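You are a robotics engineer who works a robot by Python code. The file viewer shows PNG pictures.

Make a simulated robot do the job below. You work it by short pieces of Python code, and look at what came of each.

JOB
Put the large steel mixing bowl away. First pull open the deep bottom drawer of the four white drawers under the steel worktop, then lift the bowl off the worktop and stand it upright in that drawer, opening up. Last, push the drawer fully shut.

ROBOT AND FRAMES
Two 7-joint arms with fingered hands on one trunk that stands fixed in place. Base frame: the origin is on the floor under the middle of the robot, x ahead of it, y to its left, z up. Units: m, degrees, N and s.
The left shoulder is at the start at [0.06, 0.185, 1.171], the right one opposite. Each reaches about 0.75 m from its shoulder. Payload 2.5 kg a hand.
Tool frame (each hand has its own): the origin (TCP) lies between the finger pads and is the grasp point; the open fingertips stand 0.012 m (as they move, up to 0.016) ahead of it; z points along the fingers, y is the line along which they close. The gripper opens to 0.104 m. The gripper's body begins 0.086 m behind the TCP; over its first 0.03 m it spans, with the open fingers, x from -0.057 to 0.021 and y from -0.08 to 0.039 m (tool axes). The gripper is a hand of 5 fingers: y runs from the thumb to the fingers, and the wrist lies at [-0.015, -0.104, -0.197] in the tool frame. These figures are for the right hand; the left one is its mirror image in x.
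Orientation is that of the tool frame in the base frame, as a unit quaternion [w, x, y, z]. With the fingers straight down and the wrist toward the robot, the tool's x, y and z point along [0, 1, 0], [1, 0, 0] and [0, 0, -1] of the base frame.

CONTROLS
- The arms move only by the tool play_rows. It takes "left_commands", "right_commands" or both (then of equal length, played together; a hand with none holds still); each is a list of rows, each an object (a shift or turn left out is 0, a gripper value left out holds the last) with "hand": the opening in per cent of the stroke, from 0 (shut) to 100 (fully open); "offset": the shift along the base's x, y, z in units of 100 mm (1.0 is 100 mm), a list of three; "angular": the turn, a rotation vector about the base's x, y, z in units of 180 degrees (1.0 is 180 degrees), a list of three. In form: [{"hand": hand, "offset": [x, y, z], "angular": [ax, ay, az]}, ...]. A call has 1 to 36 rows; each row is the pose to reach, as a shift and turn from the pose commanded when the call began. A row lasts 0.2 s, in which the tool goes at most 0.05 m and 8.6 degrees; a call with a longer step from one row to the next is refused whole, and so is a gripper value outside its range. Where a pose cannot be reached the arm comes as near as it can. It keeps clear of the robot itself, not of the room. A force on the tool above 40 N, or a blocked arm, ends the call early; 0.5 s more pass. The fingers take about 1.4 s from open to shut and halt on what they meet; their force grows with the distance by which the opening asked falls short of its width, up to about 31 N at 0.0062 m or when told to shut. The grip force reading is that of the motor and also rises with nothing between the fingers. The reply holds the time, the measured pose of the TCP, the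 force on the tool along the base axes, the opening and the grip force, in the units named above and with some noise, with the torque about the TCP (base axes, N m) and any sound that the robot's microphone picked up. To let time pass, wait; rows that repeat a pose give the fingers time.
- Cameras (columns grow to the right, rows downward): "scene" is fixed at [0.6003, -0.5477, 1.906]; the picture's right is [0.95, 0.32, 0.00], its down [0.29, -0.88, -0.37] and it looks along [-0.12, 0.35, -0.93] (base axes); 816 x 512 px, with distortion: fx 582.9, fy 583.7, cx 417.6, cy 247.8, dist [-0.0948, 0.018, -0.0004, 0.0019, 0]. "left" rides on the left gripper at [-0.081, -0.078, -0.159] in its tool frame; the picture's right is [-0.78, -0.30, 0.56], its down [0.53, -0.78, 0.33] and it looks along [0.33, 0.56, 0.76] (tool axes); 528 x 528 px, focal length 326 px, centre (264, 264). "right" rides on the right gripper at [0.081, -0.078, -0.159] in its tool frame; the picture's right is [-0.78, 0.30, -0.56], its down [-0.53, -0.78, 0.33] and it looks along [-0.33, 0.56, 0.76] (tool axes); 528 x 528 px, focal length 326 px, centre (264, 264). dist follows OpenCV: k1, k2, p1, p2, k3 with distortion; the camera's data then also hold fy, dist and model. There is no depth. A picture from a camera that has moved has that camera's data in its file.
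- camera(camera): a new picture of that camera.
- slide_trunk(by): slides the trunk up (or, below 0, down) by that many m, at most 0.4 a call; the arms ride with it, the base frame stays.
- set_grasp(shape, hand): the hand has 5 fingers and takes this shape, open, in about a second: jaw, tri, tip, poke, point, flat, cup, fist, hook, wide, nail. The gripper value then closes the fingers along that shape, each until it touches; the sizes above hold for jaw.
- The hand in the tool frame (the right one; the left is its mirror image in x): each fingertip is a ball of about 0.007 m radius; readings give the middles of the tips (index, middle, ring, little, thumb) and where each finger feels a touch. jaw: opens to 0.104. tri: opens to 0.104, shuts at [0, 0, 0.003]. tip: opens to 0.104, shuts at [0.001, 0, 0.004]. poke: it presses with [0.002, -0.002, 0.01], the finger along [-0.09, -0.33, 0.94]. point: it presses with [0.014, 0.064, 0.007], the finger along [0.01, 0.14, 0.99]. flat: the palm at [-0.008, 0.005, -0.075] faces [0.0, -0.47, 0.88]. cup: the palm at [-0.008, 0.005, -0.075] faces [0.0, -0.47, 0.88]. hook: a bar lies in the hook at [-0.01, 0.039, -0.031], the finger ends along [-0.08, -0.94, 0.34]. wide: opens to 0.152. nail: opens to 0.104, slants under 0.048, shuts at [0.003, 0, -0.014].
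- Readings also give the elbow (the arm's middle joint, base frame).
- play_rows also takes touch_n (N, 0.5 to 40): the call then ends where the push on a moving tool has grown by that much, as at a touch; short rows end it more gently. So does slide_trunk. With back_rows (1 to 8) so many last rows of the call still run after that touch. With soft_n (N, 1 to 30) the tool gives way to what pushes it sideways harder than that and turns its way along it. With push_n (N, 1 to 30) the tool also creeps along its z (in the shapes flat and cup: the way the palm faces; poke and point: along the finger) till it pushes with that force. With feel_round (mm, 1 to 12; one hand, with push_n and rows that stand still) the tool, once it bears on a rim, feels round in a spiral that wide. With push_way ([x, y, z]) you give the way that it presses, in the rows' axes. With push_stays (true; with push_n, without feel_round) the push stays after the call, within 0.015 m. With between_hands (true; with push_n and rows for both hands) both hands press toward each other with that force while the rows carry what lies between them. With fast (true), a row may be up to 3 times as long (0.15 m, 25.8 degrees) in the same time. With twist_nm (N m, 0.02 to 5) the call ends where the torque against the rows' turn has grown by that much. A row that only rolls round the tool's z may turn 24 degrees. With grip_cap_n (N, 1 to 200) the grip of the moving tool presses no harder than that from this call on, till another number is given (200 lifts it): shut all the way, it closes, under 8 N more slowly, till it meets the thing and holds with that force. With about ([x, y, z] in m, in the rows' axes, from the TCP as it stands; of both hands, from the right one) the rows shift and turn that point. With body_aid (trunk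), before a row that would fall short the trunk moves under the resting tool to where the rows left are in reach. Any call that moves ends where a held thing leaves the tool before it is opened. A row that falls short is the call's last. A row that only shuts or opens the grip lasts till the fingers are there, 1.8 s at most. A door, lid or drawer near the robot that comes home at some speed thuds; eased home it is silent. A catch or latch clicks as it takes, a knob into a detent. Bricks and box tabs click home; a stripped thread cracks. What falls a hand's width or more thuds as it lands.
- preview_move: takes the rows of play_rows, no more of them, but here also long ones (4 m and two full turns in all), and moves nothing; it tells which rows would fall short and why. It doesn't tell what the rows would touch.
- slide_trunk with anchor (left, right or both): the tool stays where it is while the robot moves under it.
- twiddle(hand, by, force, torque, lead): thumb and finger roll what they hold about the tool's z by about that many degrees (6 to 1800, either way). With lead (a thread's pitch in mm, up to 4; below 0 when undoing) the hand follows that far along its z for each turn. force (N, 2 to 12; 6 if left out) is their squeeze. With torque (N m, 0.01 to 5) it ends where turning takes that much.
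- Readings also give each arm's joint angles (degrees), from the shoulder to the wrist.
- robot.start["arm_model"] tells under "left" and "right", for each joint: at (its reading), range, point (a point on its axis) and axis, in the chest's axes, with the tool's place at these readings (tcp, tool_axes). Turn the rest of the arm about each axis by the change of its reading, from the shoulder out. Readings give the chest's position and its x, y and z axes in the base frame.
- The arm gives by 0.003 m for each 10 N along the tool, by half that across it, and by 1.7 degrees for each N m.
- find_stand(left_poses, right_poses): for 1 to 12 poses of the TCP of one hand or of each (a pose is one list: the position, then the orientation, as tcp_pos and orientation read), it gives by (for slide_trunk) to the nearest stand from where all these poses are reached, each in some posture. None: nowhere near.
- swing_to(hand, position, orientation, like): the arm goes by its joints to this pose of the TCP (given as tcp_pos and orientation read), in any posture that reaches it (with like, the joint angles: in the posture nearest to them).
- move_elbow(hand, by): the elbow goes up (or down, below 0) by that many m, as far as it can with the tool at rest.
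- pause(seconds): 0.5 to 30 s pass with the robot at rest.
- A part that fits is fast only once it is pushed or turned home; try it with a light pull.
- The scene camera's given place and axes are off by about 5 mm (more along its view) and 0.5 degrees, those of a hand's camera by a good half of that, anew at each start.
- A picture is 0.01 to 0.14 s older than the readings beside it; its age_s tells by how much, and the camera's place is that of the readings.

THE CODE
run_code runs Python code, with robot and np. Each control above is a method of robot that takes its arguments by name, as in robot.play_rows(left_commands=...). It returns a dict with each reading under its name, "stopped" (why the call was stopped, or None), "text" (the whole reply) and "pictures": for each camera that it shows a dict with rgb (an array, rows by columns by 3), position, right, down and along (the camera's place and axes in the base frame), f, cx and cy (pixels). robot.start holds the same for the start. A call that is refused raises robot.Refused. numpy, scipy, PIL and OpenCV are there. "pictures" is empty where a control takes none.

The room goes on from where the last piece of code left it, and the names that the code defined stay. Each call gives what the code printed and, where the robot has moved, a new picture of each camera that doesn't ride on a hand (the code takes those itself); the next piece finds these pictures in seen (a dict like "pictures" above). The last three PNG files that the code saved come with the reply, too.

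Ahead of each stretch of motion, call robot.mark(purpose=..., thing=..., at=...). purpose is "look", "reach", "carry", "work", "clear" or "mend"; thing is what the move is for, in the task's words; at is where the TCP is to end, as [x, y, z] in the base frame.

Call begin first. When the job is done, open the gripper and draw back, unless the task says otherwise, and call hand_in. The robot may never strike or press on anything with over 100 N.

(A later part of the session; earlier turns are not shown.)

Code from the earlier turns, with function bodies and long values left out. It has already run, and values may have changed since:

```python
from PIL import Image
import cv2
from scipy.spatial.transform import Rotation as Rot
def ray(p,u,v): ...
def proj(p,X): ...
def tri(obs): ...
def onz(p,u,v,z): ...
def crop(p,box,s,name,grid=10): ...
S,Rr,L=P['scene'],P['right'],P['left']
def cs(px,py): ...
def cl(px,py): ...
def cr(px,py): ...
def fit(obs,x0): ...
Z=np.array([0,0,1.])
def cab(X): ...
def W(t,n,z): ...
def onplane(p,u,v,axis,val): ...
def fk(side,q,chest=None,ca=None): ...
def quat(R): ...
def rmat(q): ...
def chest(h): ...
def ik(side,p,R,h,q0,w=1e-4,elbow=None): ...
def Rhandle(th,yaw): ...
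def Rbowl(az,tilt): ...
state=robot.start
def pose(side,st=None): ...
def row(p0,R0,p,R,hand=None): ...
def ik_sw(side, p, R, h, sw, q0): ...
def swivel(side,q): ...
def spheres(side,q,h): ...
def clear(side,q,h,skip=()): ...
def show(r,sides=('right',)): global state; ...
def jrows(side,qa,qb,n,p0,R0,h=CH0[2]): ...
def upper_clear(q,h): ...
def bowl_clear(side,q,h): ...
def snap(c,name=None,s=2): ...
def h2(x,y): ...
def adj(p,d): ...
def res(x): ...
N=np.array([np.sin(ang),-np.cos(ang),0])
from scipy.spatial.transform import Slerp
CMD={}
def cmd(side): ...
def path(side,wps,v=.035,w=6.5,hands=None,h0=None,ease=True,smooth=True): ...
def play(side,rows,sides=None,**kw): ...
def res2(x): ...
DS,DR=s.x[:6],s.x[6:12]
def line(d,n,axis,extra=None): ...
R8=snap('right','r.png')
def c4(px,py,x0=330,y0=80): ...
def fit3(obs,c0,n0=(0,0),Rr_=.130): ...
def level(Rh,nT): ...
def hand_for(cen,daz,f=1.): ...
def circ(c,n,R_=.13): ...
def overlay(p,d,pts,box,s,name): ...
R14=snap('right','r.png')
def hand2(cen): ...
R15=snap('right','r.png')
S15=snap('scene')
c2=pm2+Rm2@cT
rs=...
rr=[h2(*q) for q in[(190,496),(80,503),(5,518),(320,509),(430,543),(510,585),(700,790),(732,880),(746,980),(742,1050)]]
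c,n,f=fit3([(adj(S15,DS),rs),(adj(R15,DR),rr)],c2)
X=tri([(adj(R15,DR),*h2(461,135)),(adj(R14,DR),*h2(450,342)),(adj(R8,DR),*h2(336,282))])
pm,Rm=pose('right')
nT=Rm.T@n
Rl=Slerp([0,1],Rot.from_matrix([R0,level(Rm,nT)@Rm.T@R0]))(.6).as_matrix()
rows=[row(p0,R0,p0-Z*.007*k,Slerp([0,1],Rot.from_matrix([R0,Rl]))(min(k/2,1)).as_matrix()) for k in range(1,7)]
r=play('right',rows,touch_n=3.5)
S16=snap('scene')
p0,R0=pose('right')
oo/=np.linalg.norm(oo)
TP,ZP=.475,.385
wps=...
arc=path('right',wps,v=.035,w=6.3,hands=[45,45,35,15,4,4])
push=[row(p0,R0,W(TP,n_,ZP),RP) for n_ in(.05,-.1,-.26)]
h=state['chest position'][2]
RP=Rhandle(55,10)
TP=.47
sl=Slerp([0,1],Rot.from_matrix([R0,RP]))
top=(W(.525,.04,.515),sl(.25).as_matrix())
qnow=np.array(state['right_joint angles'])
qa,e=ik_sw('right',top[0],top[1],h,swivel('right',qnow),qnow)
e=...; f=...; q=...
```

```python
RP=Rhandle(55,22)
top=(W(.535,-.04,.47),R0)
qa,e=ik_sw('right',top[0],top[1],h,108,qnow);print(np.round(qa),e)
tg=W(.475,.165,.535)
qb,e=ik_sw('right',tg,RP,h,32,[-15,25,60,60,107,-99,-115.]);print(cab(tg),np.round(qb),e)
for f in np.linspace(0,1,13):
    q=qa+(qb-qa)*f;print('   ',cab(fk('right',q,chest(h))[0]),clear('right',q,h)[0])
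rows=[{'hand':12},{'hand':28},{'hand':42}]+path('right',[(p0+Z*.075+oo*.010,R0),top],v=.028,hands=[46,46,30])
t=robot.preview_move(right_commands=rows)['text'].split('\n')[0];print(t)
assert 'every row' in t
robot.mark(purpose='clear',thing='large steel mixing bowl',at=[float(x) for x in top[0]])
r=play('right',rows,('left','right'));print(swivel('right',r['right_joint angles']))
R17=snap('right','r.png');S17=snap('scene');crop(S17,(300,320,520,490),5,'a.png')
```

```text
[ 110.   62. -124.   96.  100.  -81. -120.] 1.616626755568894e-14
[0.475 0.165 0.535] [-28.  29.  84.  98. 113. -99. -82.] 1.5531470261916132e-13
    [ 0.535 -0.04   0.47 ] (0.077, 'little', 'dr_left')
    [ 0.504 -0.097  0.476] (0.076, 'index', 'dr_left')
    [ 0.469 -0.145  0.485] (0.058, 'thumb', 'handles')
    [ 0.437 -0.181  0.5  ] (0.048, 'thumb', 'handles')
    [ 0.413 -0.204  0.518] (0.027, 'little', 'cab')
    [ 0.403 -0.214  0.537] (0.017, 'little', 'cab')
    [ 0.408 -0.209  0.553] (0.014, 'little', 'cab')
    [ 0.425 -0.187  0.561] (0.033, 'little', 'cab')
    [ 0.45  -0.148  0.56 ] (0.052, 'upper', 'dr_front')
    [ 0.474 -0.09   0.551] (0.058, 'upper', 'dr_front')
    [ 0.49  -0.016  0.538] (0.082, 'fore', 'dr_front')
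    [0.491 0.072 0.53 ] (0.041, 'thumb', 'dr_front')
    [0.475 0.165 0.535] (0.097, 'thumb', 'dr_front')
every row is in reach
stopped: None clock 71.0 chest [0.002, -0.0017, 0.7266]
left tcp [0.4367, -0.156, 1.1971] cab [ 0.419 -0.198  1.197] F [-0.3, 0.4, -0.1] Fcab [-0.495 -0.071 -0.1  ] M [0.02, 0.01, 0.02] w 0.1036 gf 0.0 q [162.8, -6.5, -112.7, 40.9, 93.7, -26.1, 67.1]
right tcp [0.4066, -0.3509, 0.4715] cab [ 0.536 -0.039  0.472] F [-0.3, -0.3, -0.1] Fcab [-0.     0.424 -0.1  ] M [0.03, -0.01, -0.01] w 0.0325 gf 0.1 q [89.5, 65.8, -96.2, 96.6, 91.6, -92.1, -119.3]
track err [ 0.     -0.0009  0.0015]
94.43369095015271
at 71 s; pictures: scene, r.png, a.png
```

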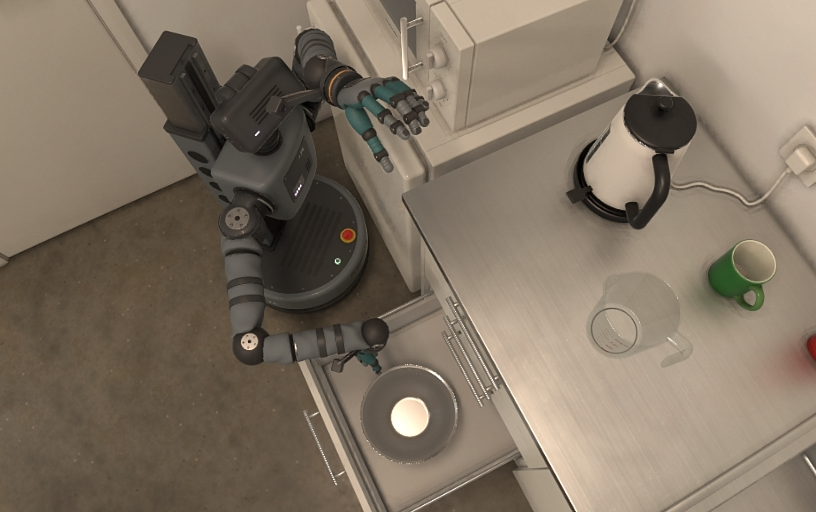

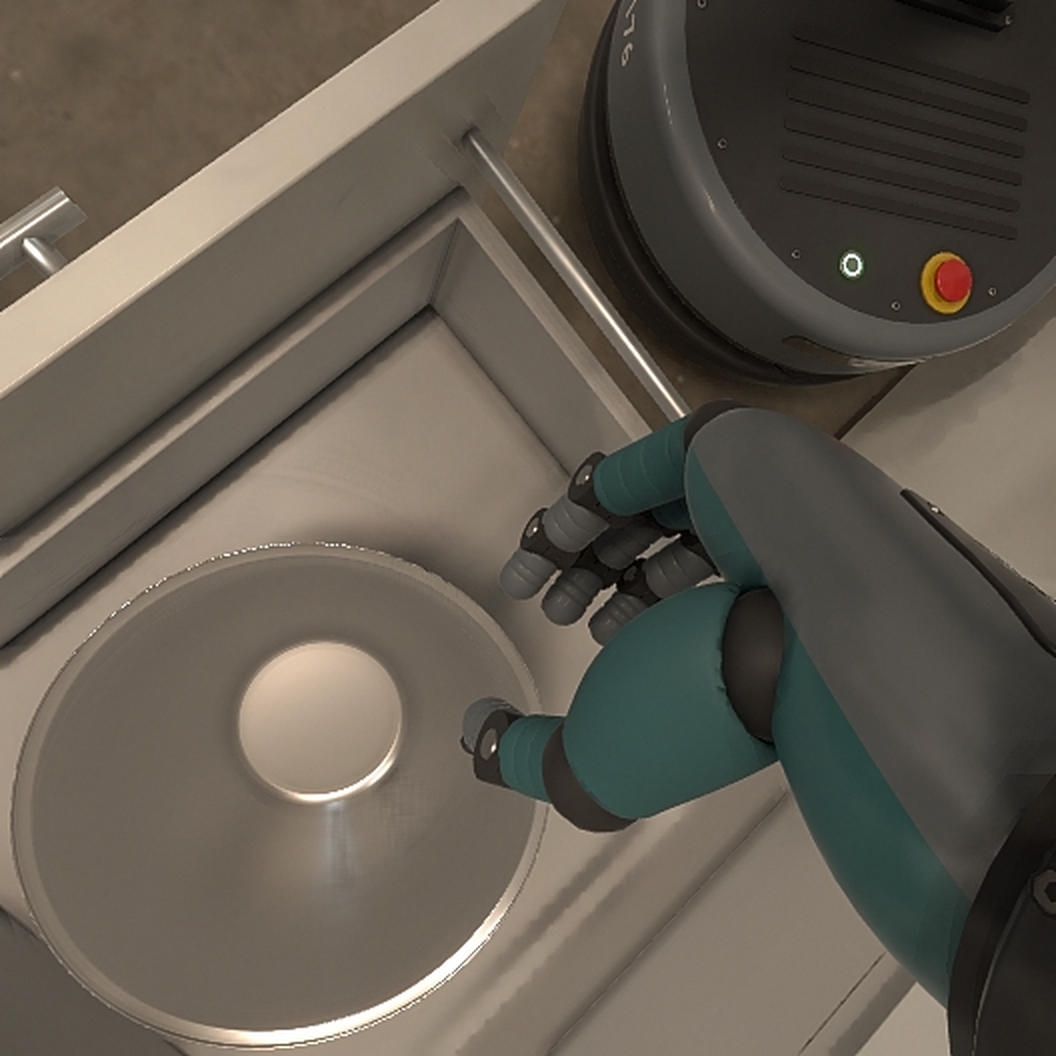

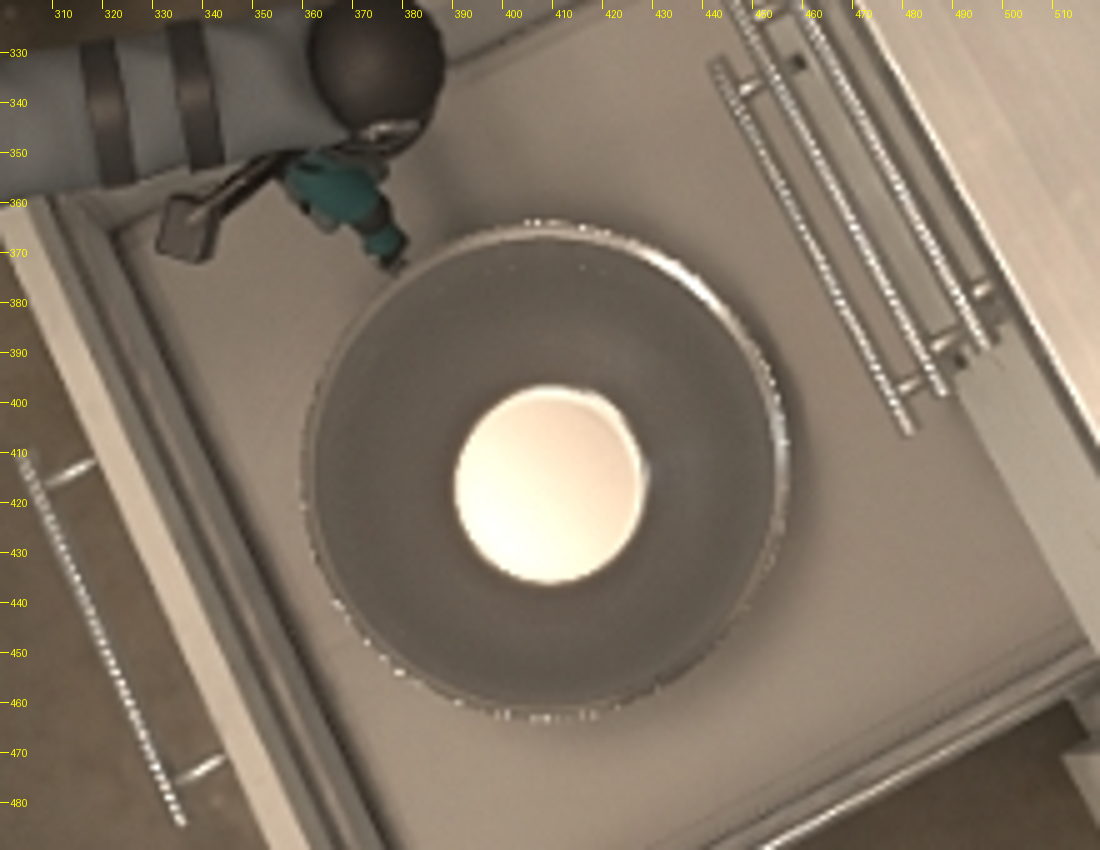

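```python
qa=np.array(state['right_joint angles'])
def spheres(side,q,h,wy=.025):
    tcp,R,pts,ax=fk(side,q,chest(h));m=-1 if side=='left' else 1
    if side=='left': wy=.06
    sp=[(pts[1],.06,'shoulder')]
    for f in np.linspace(.25,1,6): sp.append((pts[1]+(pts[3]-pts[1])*f,.05,'upper'))
    for f in np.linspace(.2,1,6): sp.append((pts[3]+(pts[5]-pts[3])*f,.045,'fore'))
    for c,r,nm in[((-.015,-.06,-.14),.042,'hand'),((-.015,-.02,-.10),.042,'hand'),((-.015,.02,-.06),.035,'hand'),((.081,-.078,-.159),.025,'cam'),((0,-wy,0),.01,'thumb'),((.006,wy,0),.012,'index'),((-.04,wy,-.01),.015,'little')]:
        sp.append((tcp+R@(np.array(c)*[m,1,1]),r,nm))
    return sp
for tg,sw in((W(.475,.165,.535),32),(W(.49,.19,.52),35),(W(.5,.2,.51),42)):
    qb,e=ik_sw('right',tg,RP,h,sw,[-15,25,60,60,107,-99,-115.]);print(cab(tg),np.round(qb),e)
    for f in np.linspace(0,1,11):
        q=qa+(qb-qa)*f;print('   ',cab(fk('right',q,chest(h))[0]),clear('right',q,h)[0])
```

```text
[0.475 0.165 0.535] [-28.  29.  84.  98. 113. -99. -82.] 1.5531470261916132e-13
    [ 0.533 -0.04   0.474] (0.104, 'fore', 'handles')
    [ 0.504 -0.093  0.482] (0.086, 'fore', 'handles')
    [ 0.475 -0.133  0.493] (0.081, 'fore', 'handles')
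    [ 0.453 -0.159  0.508] (0.064, 'little', 'cab')
    [ 0.442 -0.169  0.524] (0.055, 'little', 'cab')
    [ 0.445 -0.16   0.536] (0.064, 'little', 'cab')
    [ 0.459 -0.132  0.542] (0.065, 'upper', 'dr_front')
    [ 0.477 -0.083  0.539] (0.063, 'upper', 'dr_front')
    [ 0.49  -0.014  0.532] (0.085, 'fore', 'dr_front')
    [0.491 0.071 0.528] (0.062, 'thumb', 'dr_front')
    [0.475 0.165 0.535] (0.089, 'thumb', 'dr_front')
[0.49 0.19 0.52] [ -30.   32.   83.   87.  114. -100.  -89.] 1.0481310054074578e-13
    [ 0.533 -0.04   0.474] (0.104, 'fore', 'handles')
    [ 0.509 -0.088  0.48 ] (0.088, 'fore', 'handles')
    [ 0.485 -0.125  0.488] (0.083, 'hand', 'handles')
    [ 0.468 -0.148  0.499] (0.074, 'little', 'cab')
    [ 0.46  -0.155  0.51 ] (0.067, 'little', 'cab')
    [ 0.465 -0.145  0.518] (0.078, 'little', 'cab')
    [ 0.478 -0.115  0.52 ] (0.074, 'upper', 'dr_front')
    [ 0.495 -0.064  0.516] (0.074, 'upper', 'dr_front')
    [0.507 0.007 0.51 ] (0.086, 'thumb', 'dr_front')
    [0.507 0.094 0.508] (0.041, 'thumb', 'dr_front')
    [0.49 0.19 0.52] (0.088, 'index', 'dr_front')
[0.5  0.2  0.51] [-35.  35.  80.  81. 118. -97. -95.] 1.3034266235835871e-11
    [ 0.533 -0.04   0.474] (0.104, 'fore', 'handles')
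    [ 0.509 -0.085  0.475] (0.09, 'fore', 'handles')
    [ 0.486 -0.119  0.479] (0.086, 'hand', 'handles')
    [ 0.469 -0.14   0.486] (0.081, 'little', 'cab')
    [ 0.462 -0.147  0.493] (0.075, 'little', 'cab')
    [ 0.467 -0.136  0.497] (0.083, 'little', 'handles')
    [ 0.48  -0.106  0.498] (0.08, 'upper', 'dr_front')
    [ 0.497 -0.055  0.494] (0.076, 'cam', 'dr_front')
    [0.51  0.016 0.489] (0.068, 'thumb', 'dr_front')
    [0.513 0.103 0.492] (0.025, 'thumb', 'dr_front')
    [0.5  0.2  0.51] (0.085, 'index', 'dr_front')
at 71 s; pictures: none, as the robot has not moved
```

```python
tg=W(.485,.185,.53)
qb,e=ik_sw('right',tg,RP,h,33,qb)
robot.mark(purpose='reach',thing='front of the bottom drawer',at=[float(x) for x in W(.475,.148,.385)])
r=robot.swing_to(hand='right',position=[float(x) for x in tg],orientation=[float(x) for x in quat(RP)],like=[float(x) for x in qb])
show(r,('left','right'));print(np.round(qb))
CMD['right']=(tg,RP)
rows=path('right',[(W(.477,.175,.44),RP),(W(.475,.15,.385),RP)],v=.028,hands=[30,3,3])
p0,R0=cmd('right')
RP2=Rhandle(55,10)
push=[row(p0,R0,W(.475,n_,.385),Rhandle(55,y_)) for n_,y_ in((.1,21),(0,18),(-.1,15),(-.2,12),(-.27,12))]
t=robot.preview_move(right_commands=rows+push)['text'];print(t)
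if r['stopped'] is None and 'every row' in t:
    r=play('right',rows)
    print(r['right_fingertips'])
R18=snap('right','r.png');S18=snap('scene')
```

```text
stopped: None clock 77.1 chest [0.0005, -0.0013, 0.7255]
left tcp [0.4366, -0.1559, 1.197] cab [ 0.419 -0.198  1.197] F [0.8, 0.2, 0.4] Fcab [ 0.424 -0.707  0.4  ] M [0.01, 0.05, -0.01] w 0.1036 gf 0.2 q [162.6, -6.6, -113.1, 40.8, 94.0, -25.8, 67.1]
right tcp [0.2119, -0.4732, 0.5296] cab [0.484 0.185 0.53 ] F [-0.1, -0.5, 0.0] Fcab [0.283 0.424 0.   ] M [0.0, 0.0, 0.03] w 0.0322 gf 0.0 q [-39.3, 32.2, 81.2, 91.3, 121.7, -92.6, -89.7]
[ -29.   32.   85.   90.  113. -101.  -86.]
every row is in reach
right fingertips at the last pose, as now bent (base frame): [[0.539, -0.126, 0.394], [0.549, -0.139, 0.397], [0.557, -0.153, 0.403], [0.561, -0.167, 0.416], [0.515, -0.158, 0.369]]
stopped: None clock 78.9 chest [0.0006, -0.0011, 0.7251]
right tcp [0.2284, -0.4421, 0.385] cab [0.474 0.151 0.385] F [-0.3, -0.9, 0.9] Fcab [0.424 0.849 0.9  ] M [0.03, -0.02, 0.03] w 0.0046 gf 0.0 q [-30.6, 22.5, 64.3, 80.0, 112.0, -88.7, -112.1]
track err [-0.0014 -0.0002  0.    ]
[[0.0059, 0.0082, 0.0034], [-0.0113, 0.0082, 0.0028], [-0.029, 0.0099, -0.0006], [-0.0435, 0.0112, -0.0117], [0.0002, -0.005, 0.001]]
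at 79 s; pictures: scene, r.png
```

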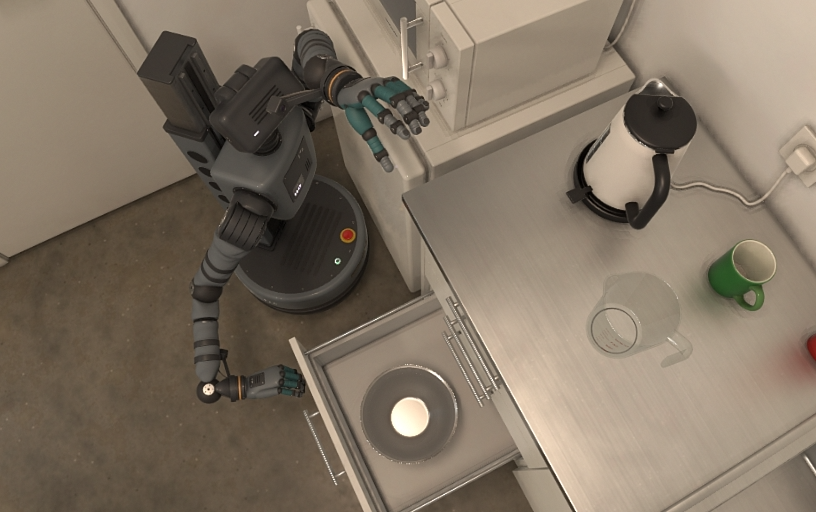

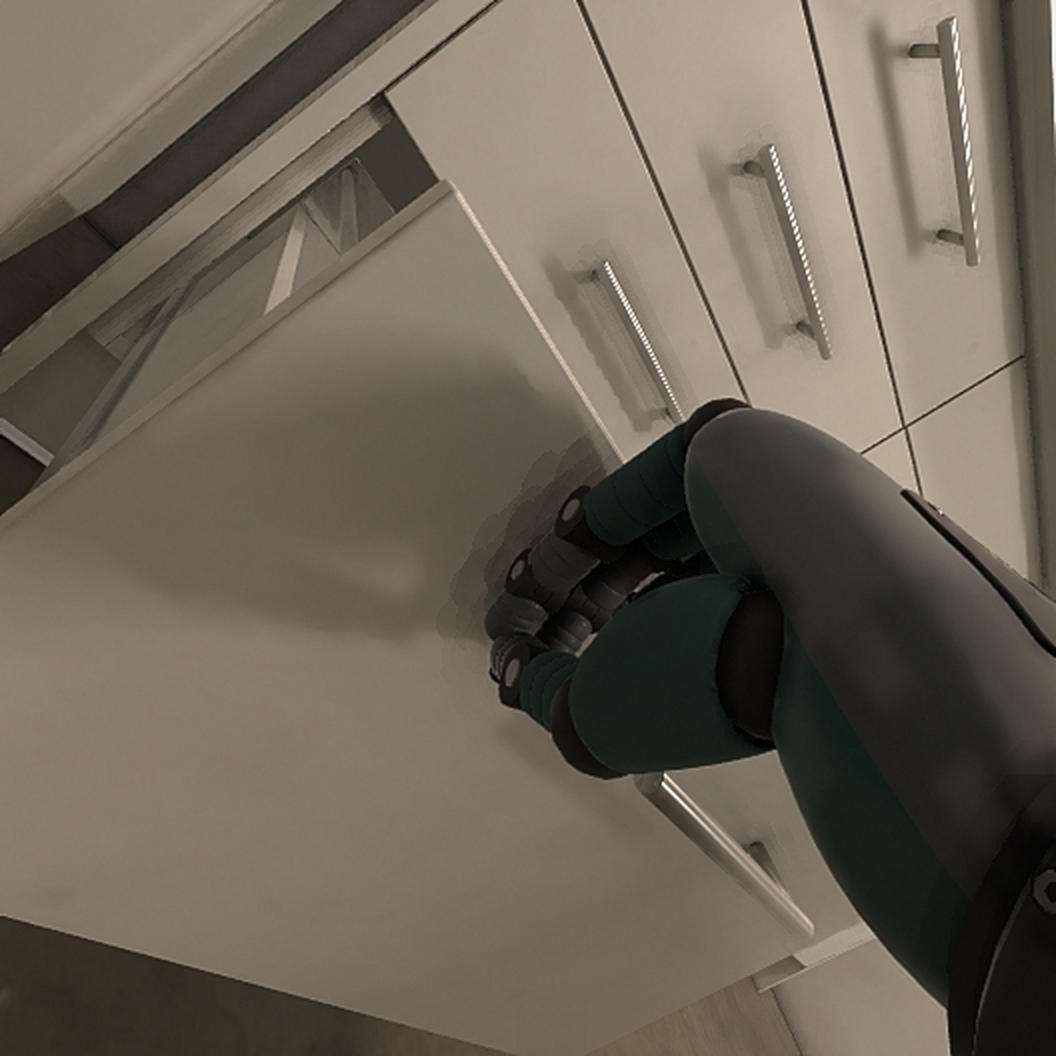

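```python
p0,R0=cmd('right')
u=np.linspace(0,1,25)[1:];u=.15*u+.85*(3*u**2-2*u**3)
rows=[row(p0,R0,W(.475,.15+(-.226-.15)*f,.385),Rhandle(55,22-12*f)) for f in u]
t=robot.preview_move(right_commands=rows)['text'].split('\n')[0];print(t)
assert 'every row' in t
robot.mark(purpose='work',thing='bottom drawer, pushed shut',at=[float(x) for x in W(.475,-.25,.385)])
r=play('right',rows,('left','right'))
print(r['right_fingertips']);print([l for l in r['text'].split('\n') if 'sound' in l or 'hear' in l or 'micro' in l])
R19=snap('right','r.png');S19=snap('scene');crop(S19,(400,270,540,430),6,'a.png')
```

```text
every row is in reach
stopped: None clock 84.1 chest [0.0008, -0.0012, 0.7274]
left tcp [0.4355, -0.156, 1.197] cab [ 0.418 -0.198  1.197] F [-0.9, 0.3, -0.5] Fcab [-0.849  0.424 -0.5  ] M [0.0, 0.0, 0.02] w 0.1036 gf 0.1 q [162.9, -6.6, -113.2, 41.2, 93.8, -25.9, 67.7]
right tcp [0.4947, -0.1749, 0.385] cab [ 0.473 -0.226  0.385] F [-3.0, -1.9, -0.3] Fcab [-0.778  3.465 -0.3  ] M [0.06, -0.08, -0.05] w 0.004 gf 0.1 q [2.6, 11.8, 13.2, 94.1, 72.4, -55.0, -73.7]
right_touch [None, [-0.0114, 0.0298, -0.0015], None, None, None]
track err [-0.001   0.0012  0.    ]
[[0.0055, 0.0099, 0.0047], [-0.0104, 0.0101, 0.0041], [-0.029, 0.0099, -0.0006], [-0.0435, 0.0112, -0.0117], [-0.0001, -0.0091, 0.0028]]
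[]
at 84 s; pictures: scene, r.png, a.png
```

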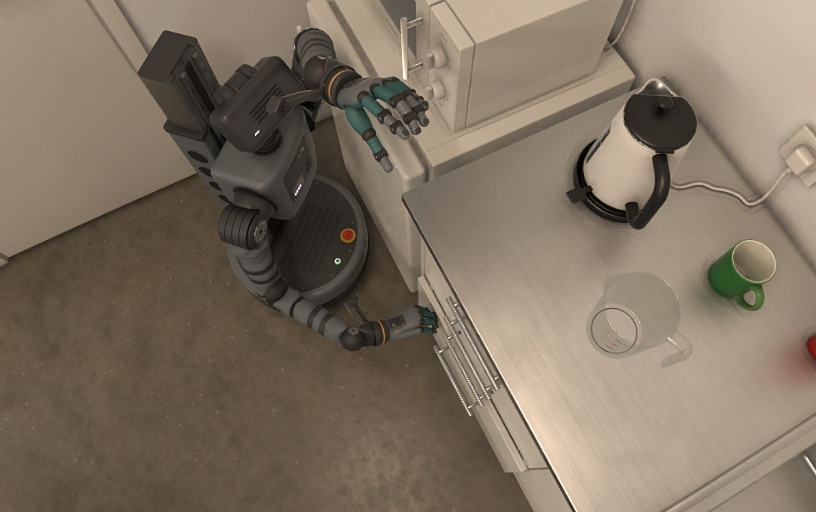

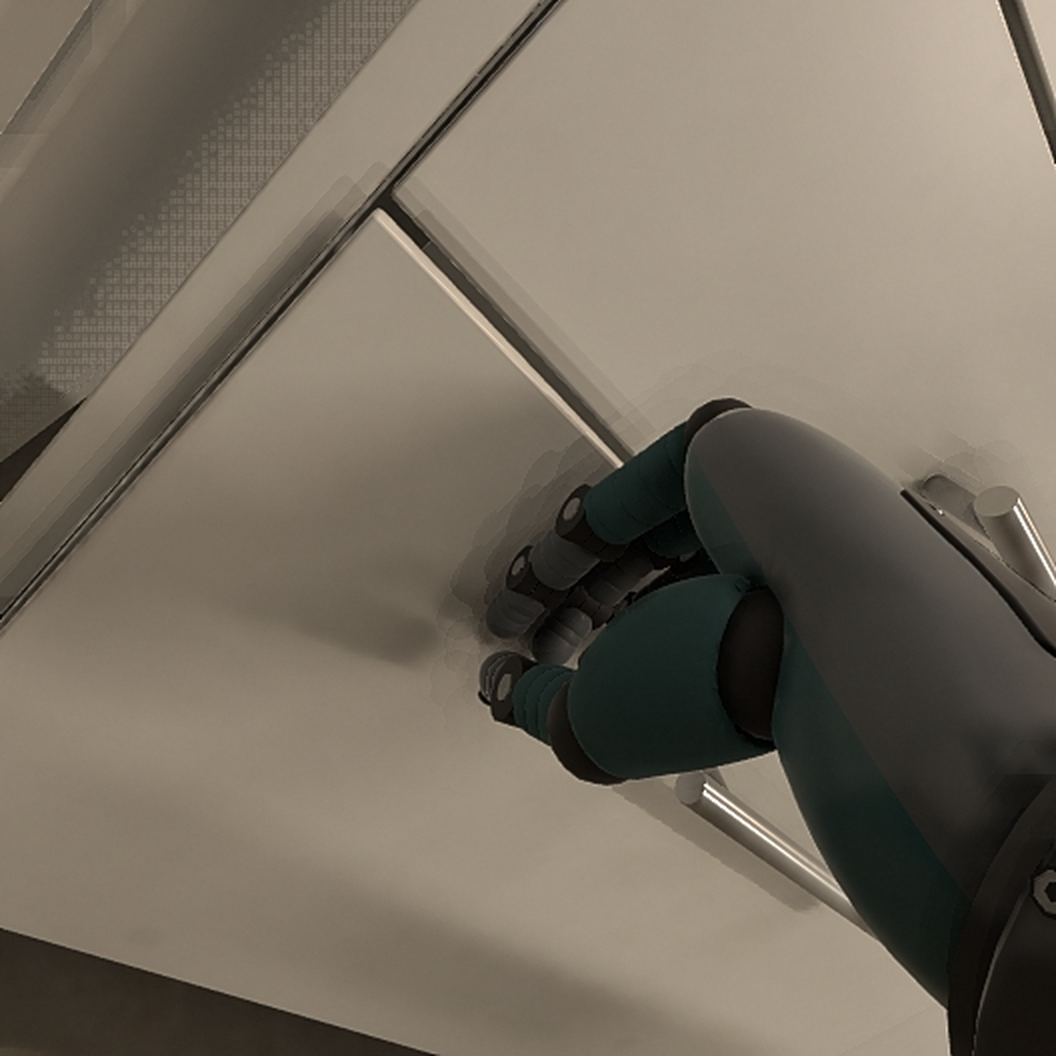

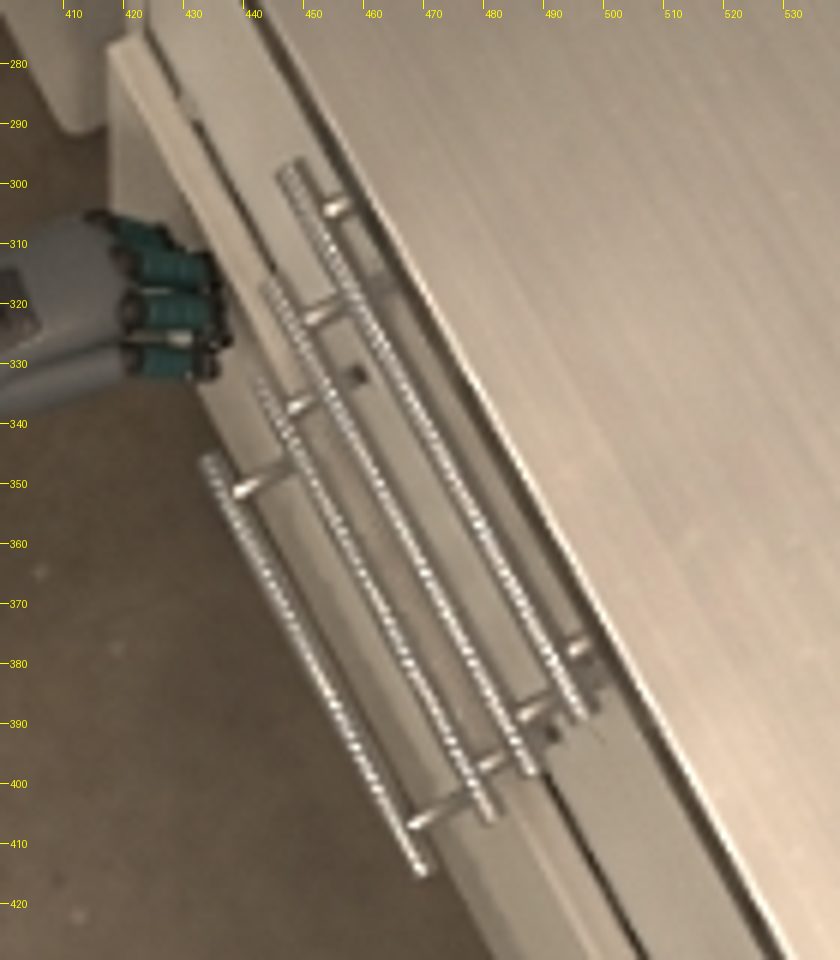

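```python
rows=[{'offset':[float(x) for x in -N*.004*k*10]} for k in range(1,10)]
robot.mark(purpose='work',thing='bottom drawer, pushed shut',at=[float(x) for x in W(.475,-.247,.385)])
r=play('right',rows,touch_n=9)
print(r['right_fingertips']);print([l for l in r['text'].split('\n') if 'sound' in l or 'hear' in l or 'micro' in l])
R20=snap('right','r.png');S20=snap('scene');crop(S20,(400,270,540,430),7,'a.png')
```

```text
stopped: stopped in row 8 (right hand): the force on the tool changed by as much as was asked; the commanded pose now lies on the row's line, as far along as the tool got clock 86.2 chest [0.0018, -0.0006, 0.7263]
right tcp [0.5118, -0.1605, 0.3855] cab [ 0.475 -0.248  0.386] F [-4.3, -4.3, -0.2] Fcab [-0.     6.081 -0.2  ] M [0.12, -0.15, -0.05] w 0.0035 gf 0.1 q [5.1, 12.6, 8.7, 91.9, 71.7, -50.9, -72.0]
right_touch [None, [-0.0096, 0.028, -0.0015], None, None, None]
heard click
[[0.0055, 0.0099, 0.0047], [-0.0105, 0.0049, 0.0024], [-0.029, 0.0099, -0.0006], [-0.0435, 0.0112, -0.0117], [-0.0001, -0.0091, 0.0028]]
['heard: click']
at 86 s; pictures: scene, r.png, a.png
```

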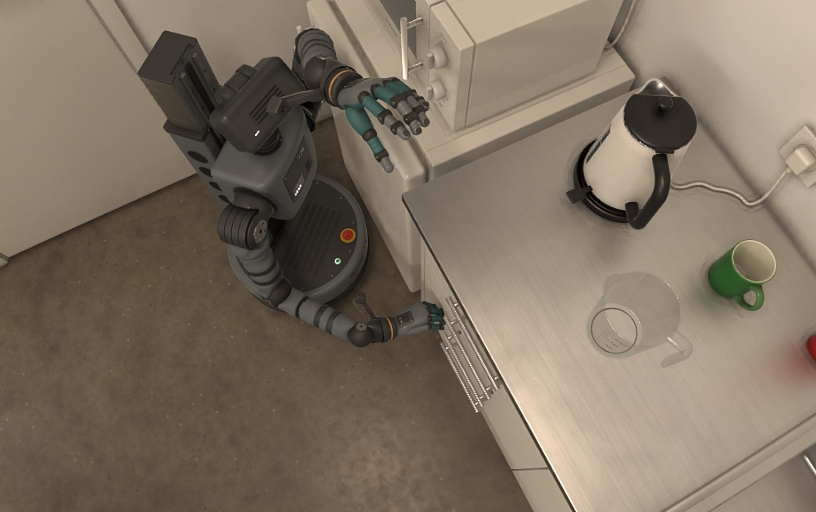

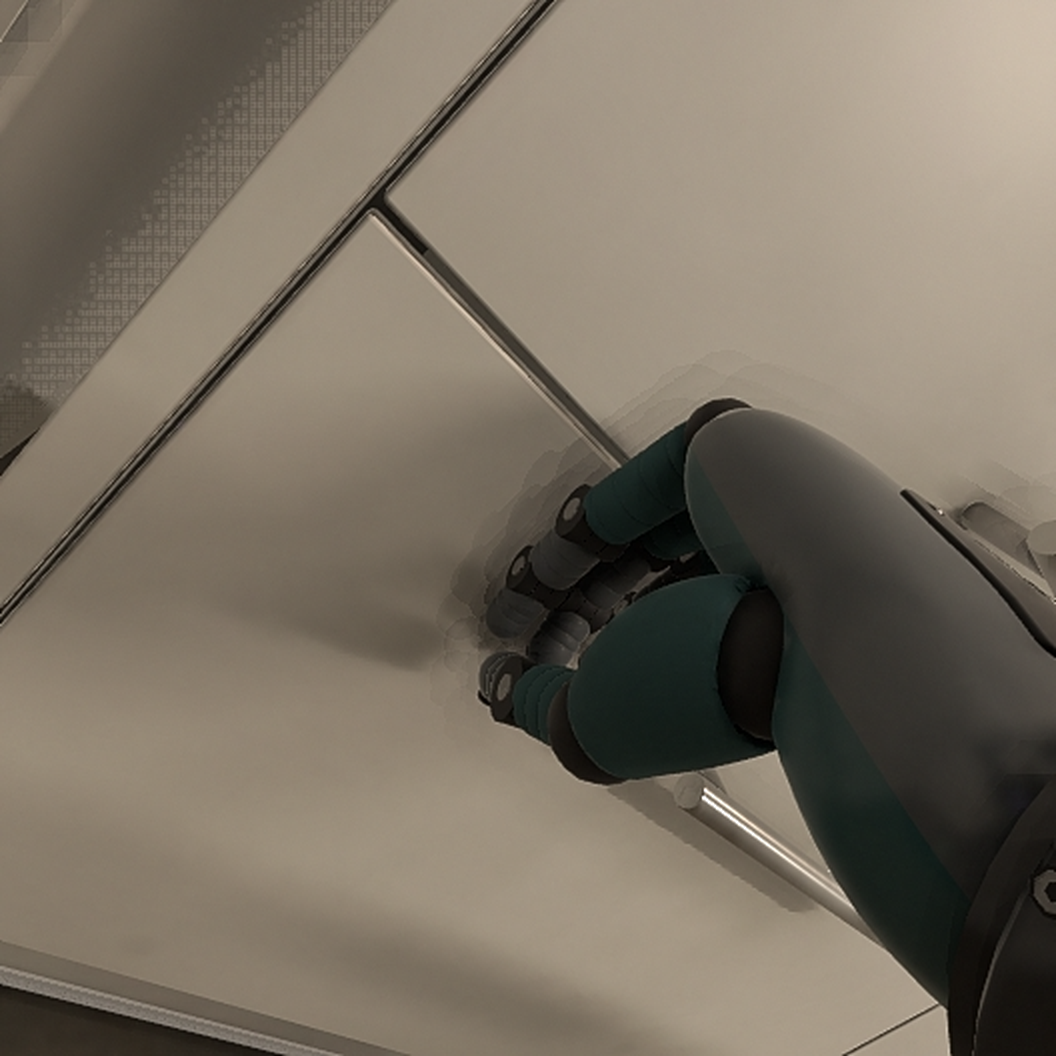

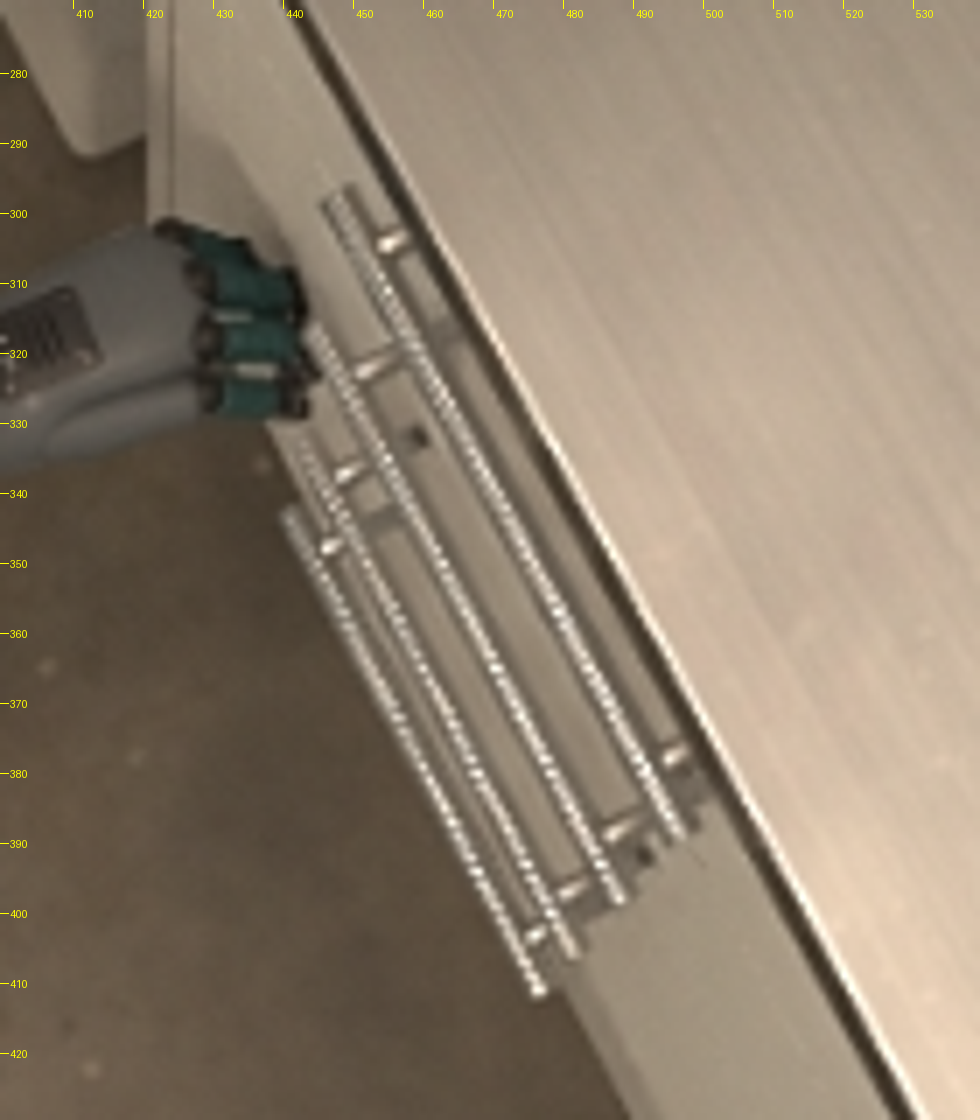

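```python
p0,R0=cmd('right')
end=W(.49,-.07,.44)
rows=path('right',[(p0+N*.04+Z*.005,R0),(end,R0)],v=.025,hands=[3,15,100])
print(robot.preview_move(right_commands=rows)['text'].split('\n')[0])
robot.mark(purpose='clear',thing='bottom drawer',at=[float(x) for x in end])
r=play('right',rows,('left','right'))
R21=snap('right','r.png');S21=snap('scene')
a=np.array(Image.fromarray(S['rgb']).crop((400,270,540,430)).resize((700,800),Image.BICUBIC));b=np.array(Image.fromarray(S21['rgb']).crop((400,270,540,430)).resize((700,800),Image.BICUBIC))
Image.fromarray(np.hstack([a,b])).save('a.png')
g=lambda p,bx:cv2.cvtColor(p['rgb'][bx[1]:bx[3],bx[0]:bx[2]],cv2.COLOR_RGB2GRAY).astype(np.float32)
for nm,bx in(('handles',(436,338,500,418)),('kettle',(570,70,710,235)),('jug',(580,265,700,370)),('mug',(700,232,785,315))):
    print(nm,cv2.phaseCorrelate(g(S,bx),g(S21,bx))[0])
```

```text
every row is in reach
stopped: None clock 88.5 chest [0.0017, -0.0007, 0.7263]
left tcp [0.4372, -0.1569, 1.1961] cab [ 0.42  -0.198  1.196] F [-0.3, -0.6, 0.2] Fcab [0.212 0.636 0.2  ] M [0.04, -0.03, 0.01] w 0.1036 gf 0.1 q [162.6, -6.6, -112.9, 40.8, 93.8, -25.9, 67.1]
right tcp [0.3962, -0.2955, 0.4399] cab [ 0.489 -0.071  0.44 ] F [0.4, -0.6, 0.4] Fcab [0.707 0.141 0.4  ] M [-0.01, 0.02, 0.03] w 0.0829 gf 0.1 q [-15.6, 26.7, 34.4, 105.5, 95.0, -66.2, -73.2]
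track err [ 0.0002  0.0015 -0.0001]
handles (0.02648455310272979, 0.017220002422725145)
kettle (-0.016444169651109064, 0.010926320539027756)
jug (0.02316894538273573, 0.016679683713149984)
mug (-0.01755859090561529, 0.0023684016952500997)
at 89 s; pictures: scene, r.png, a.png
```

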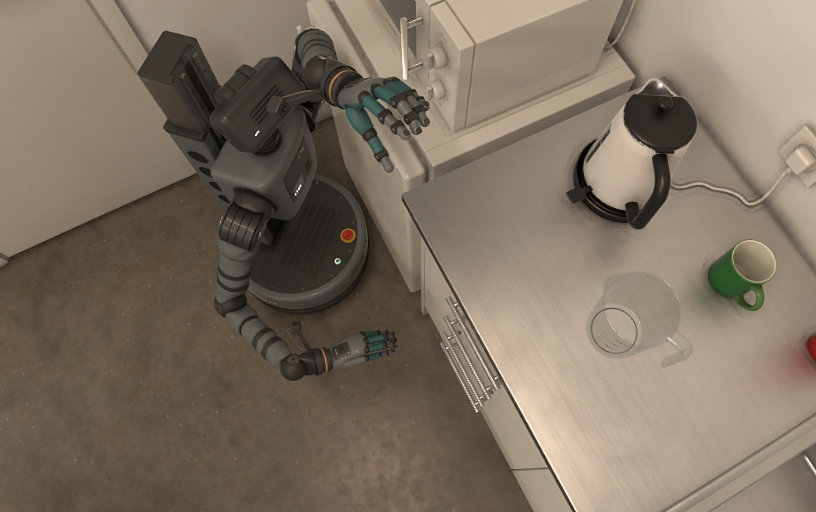

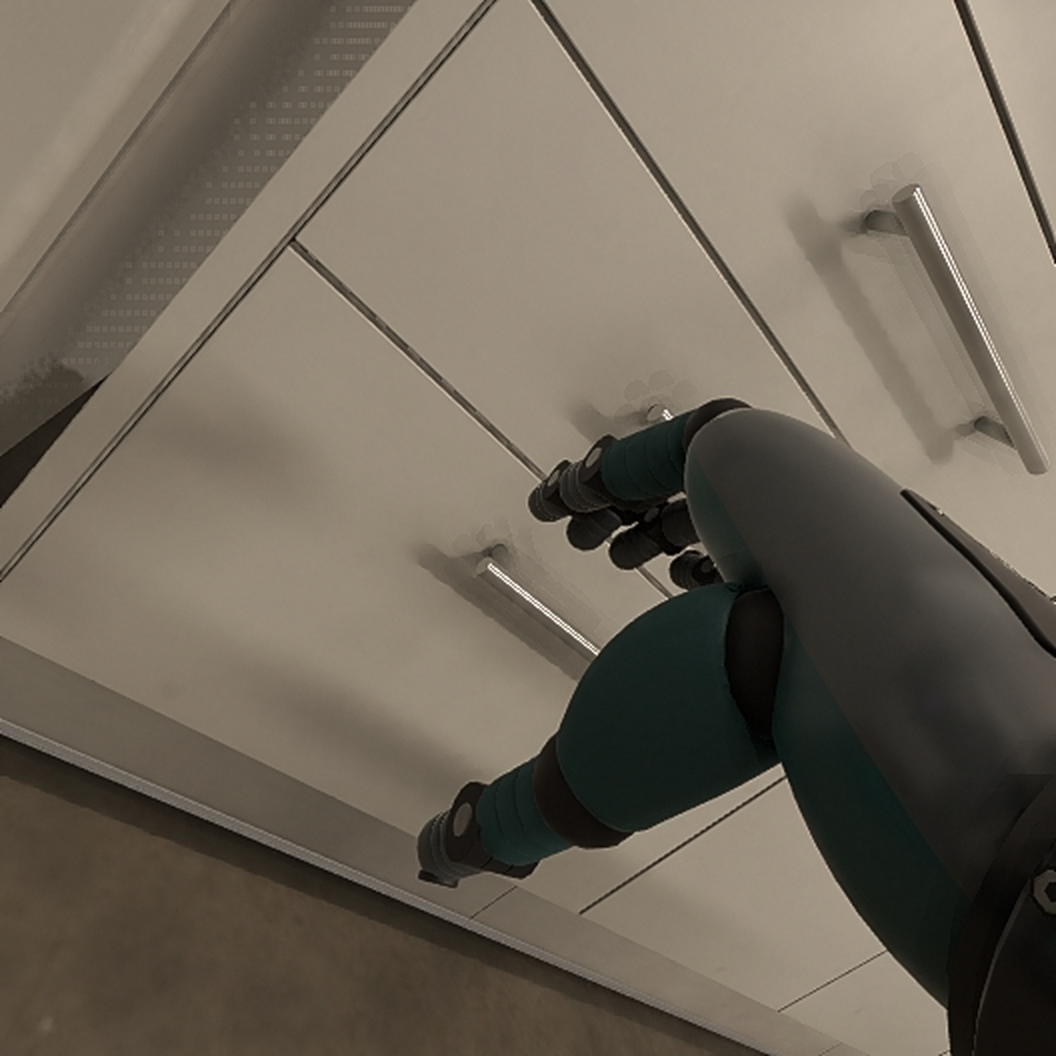

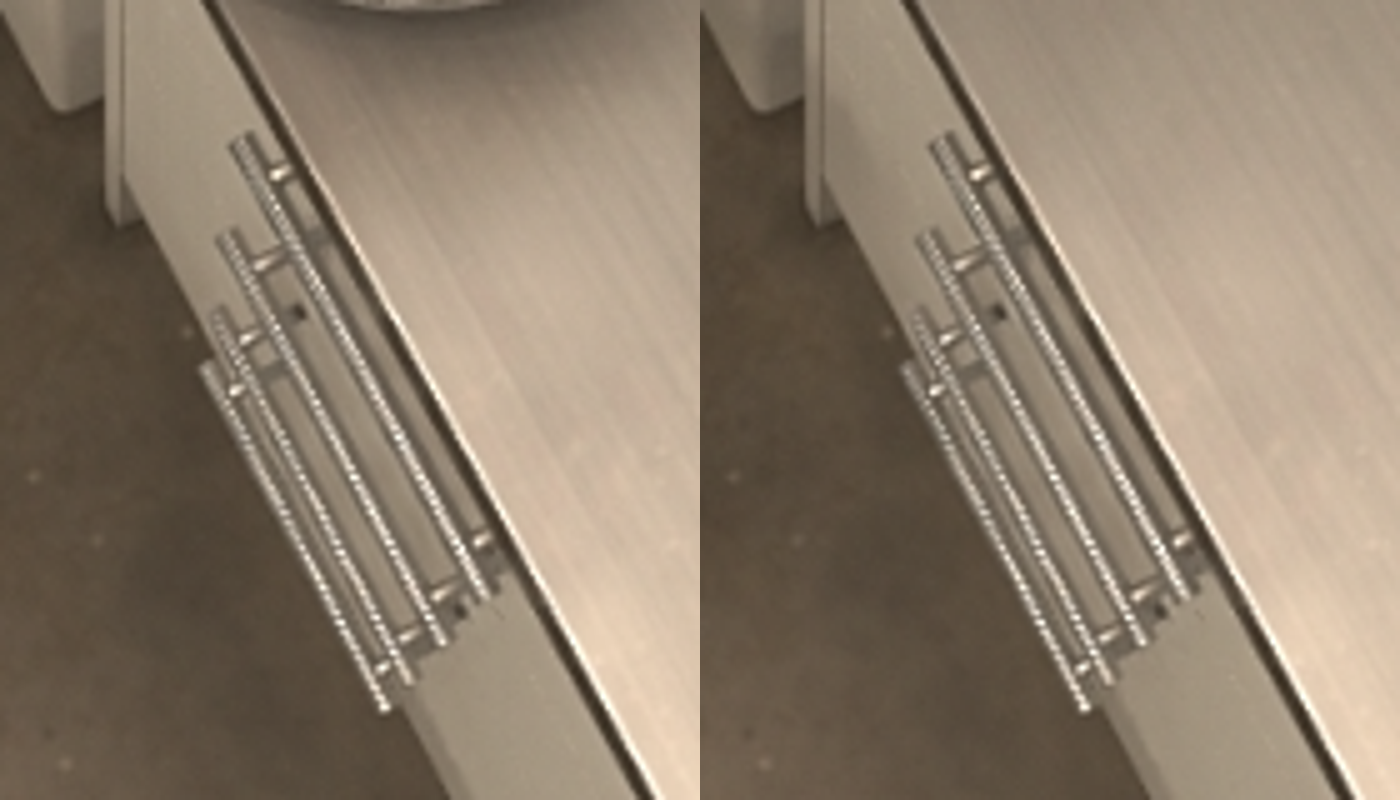

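Request:
hand_in()

```text
Handed in.
```

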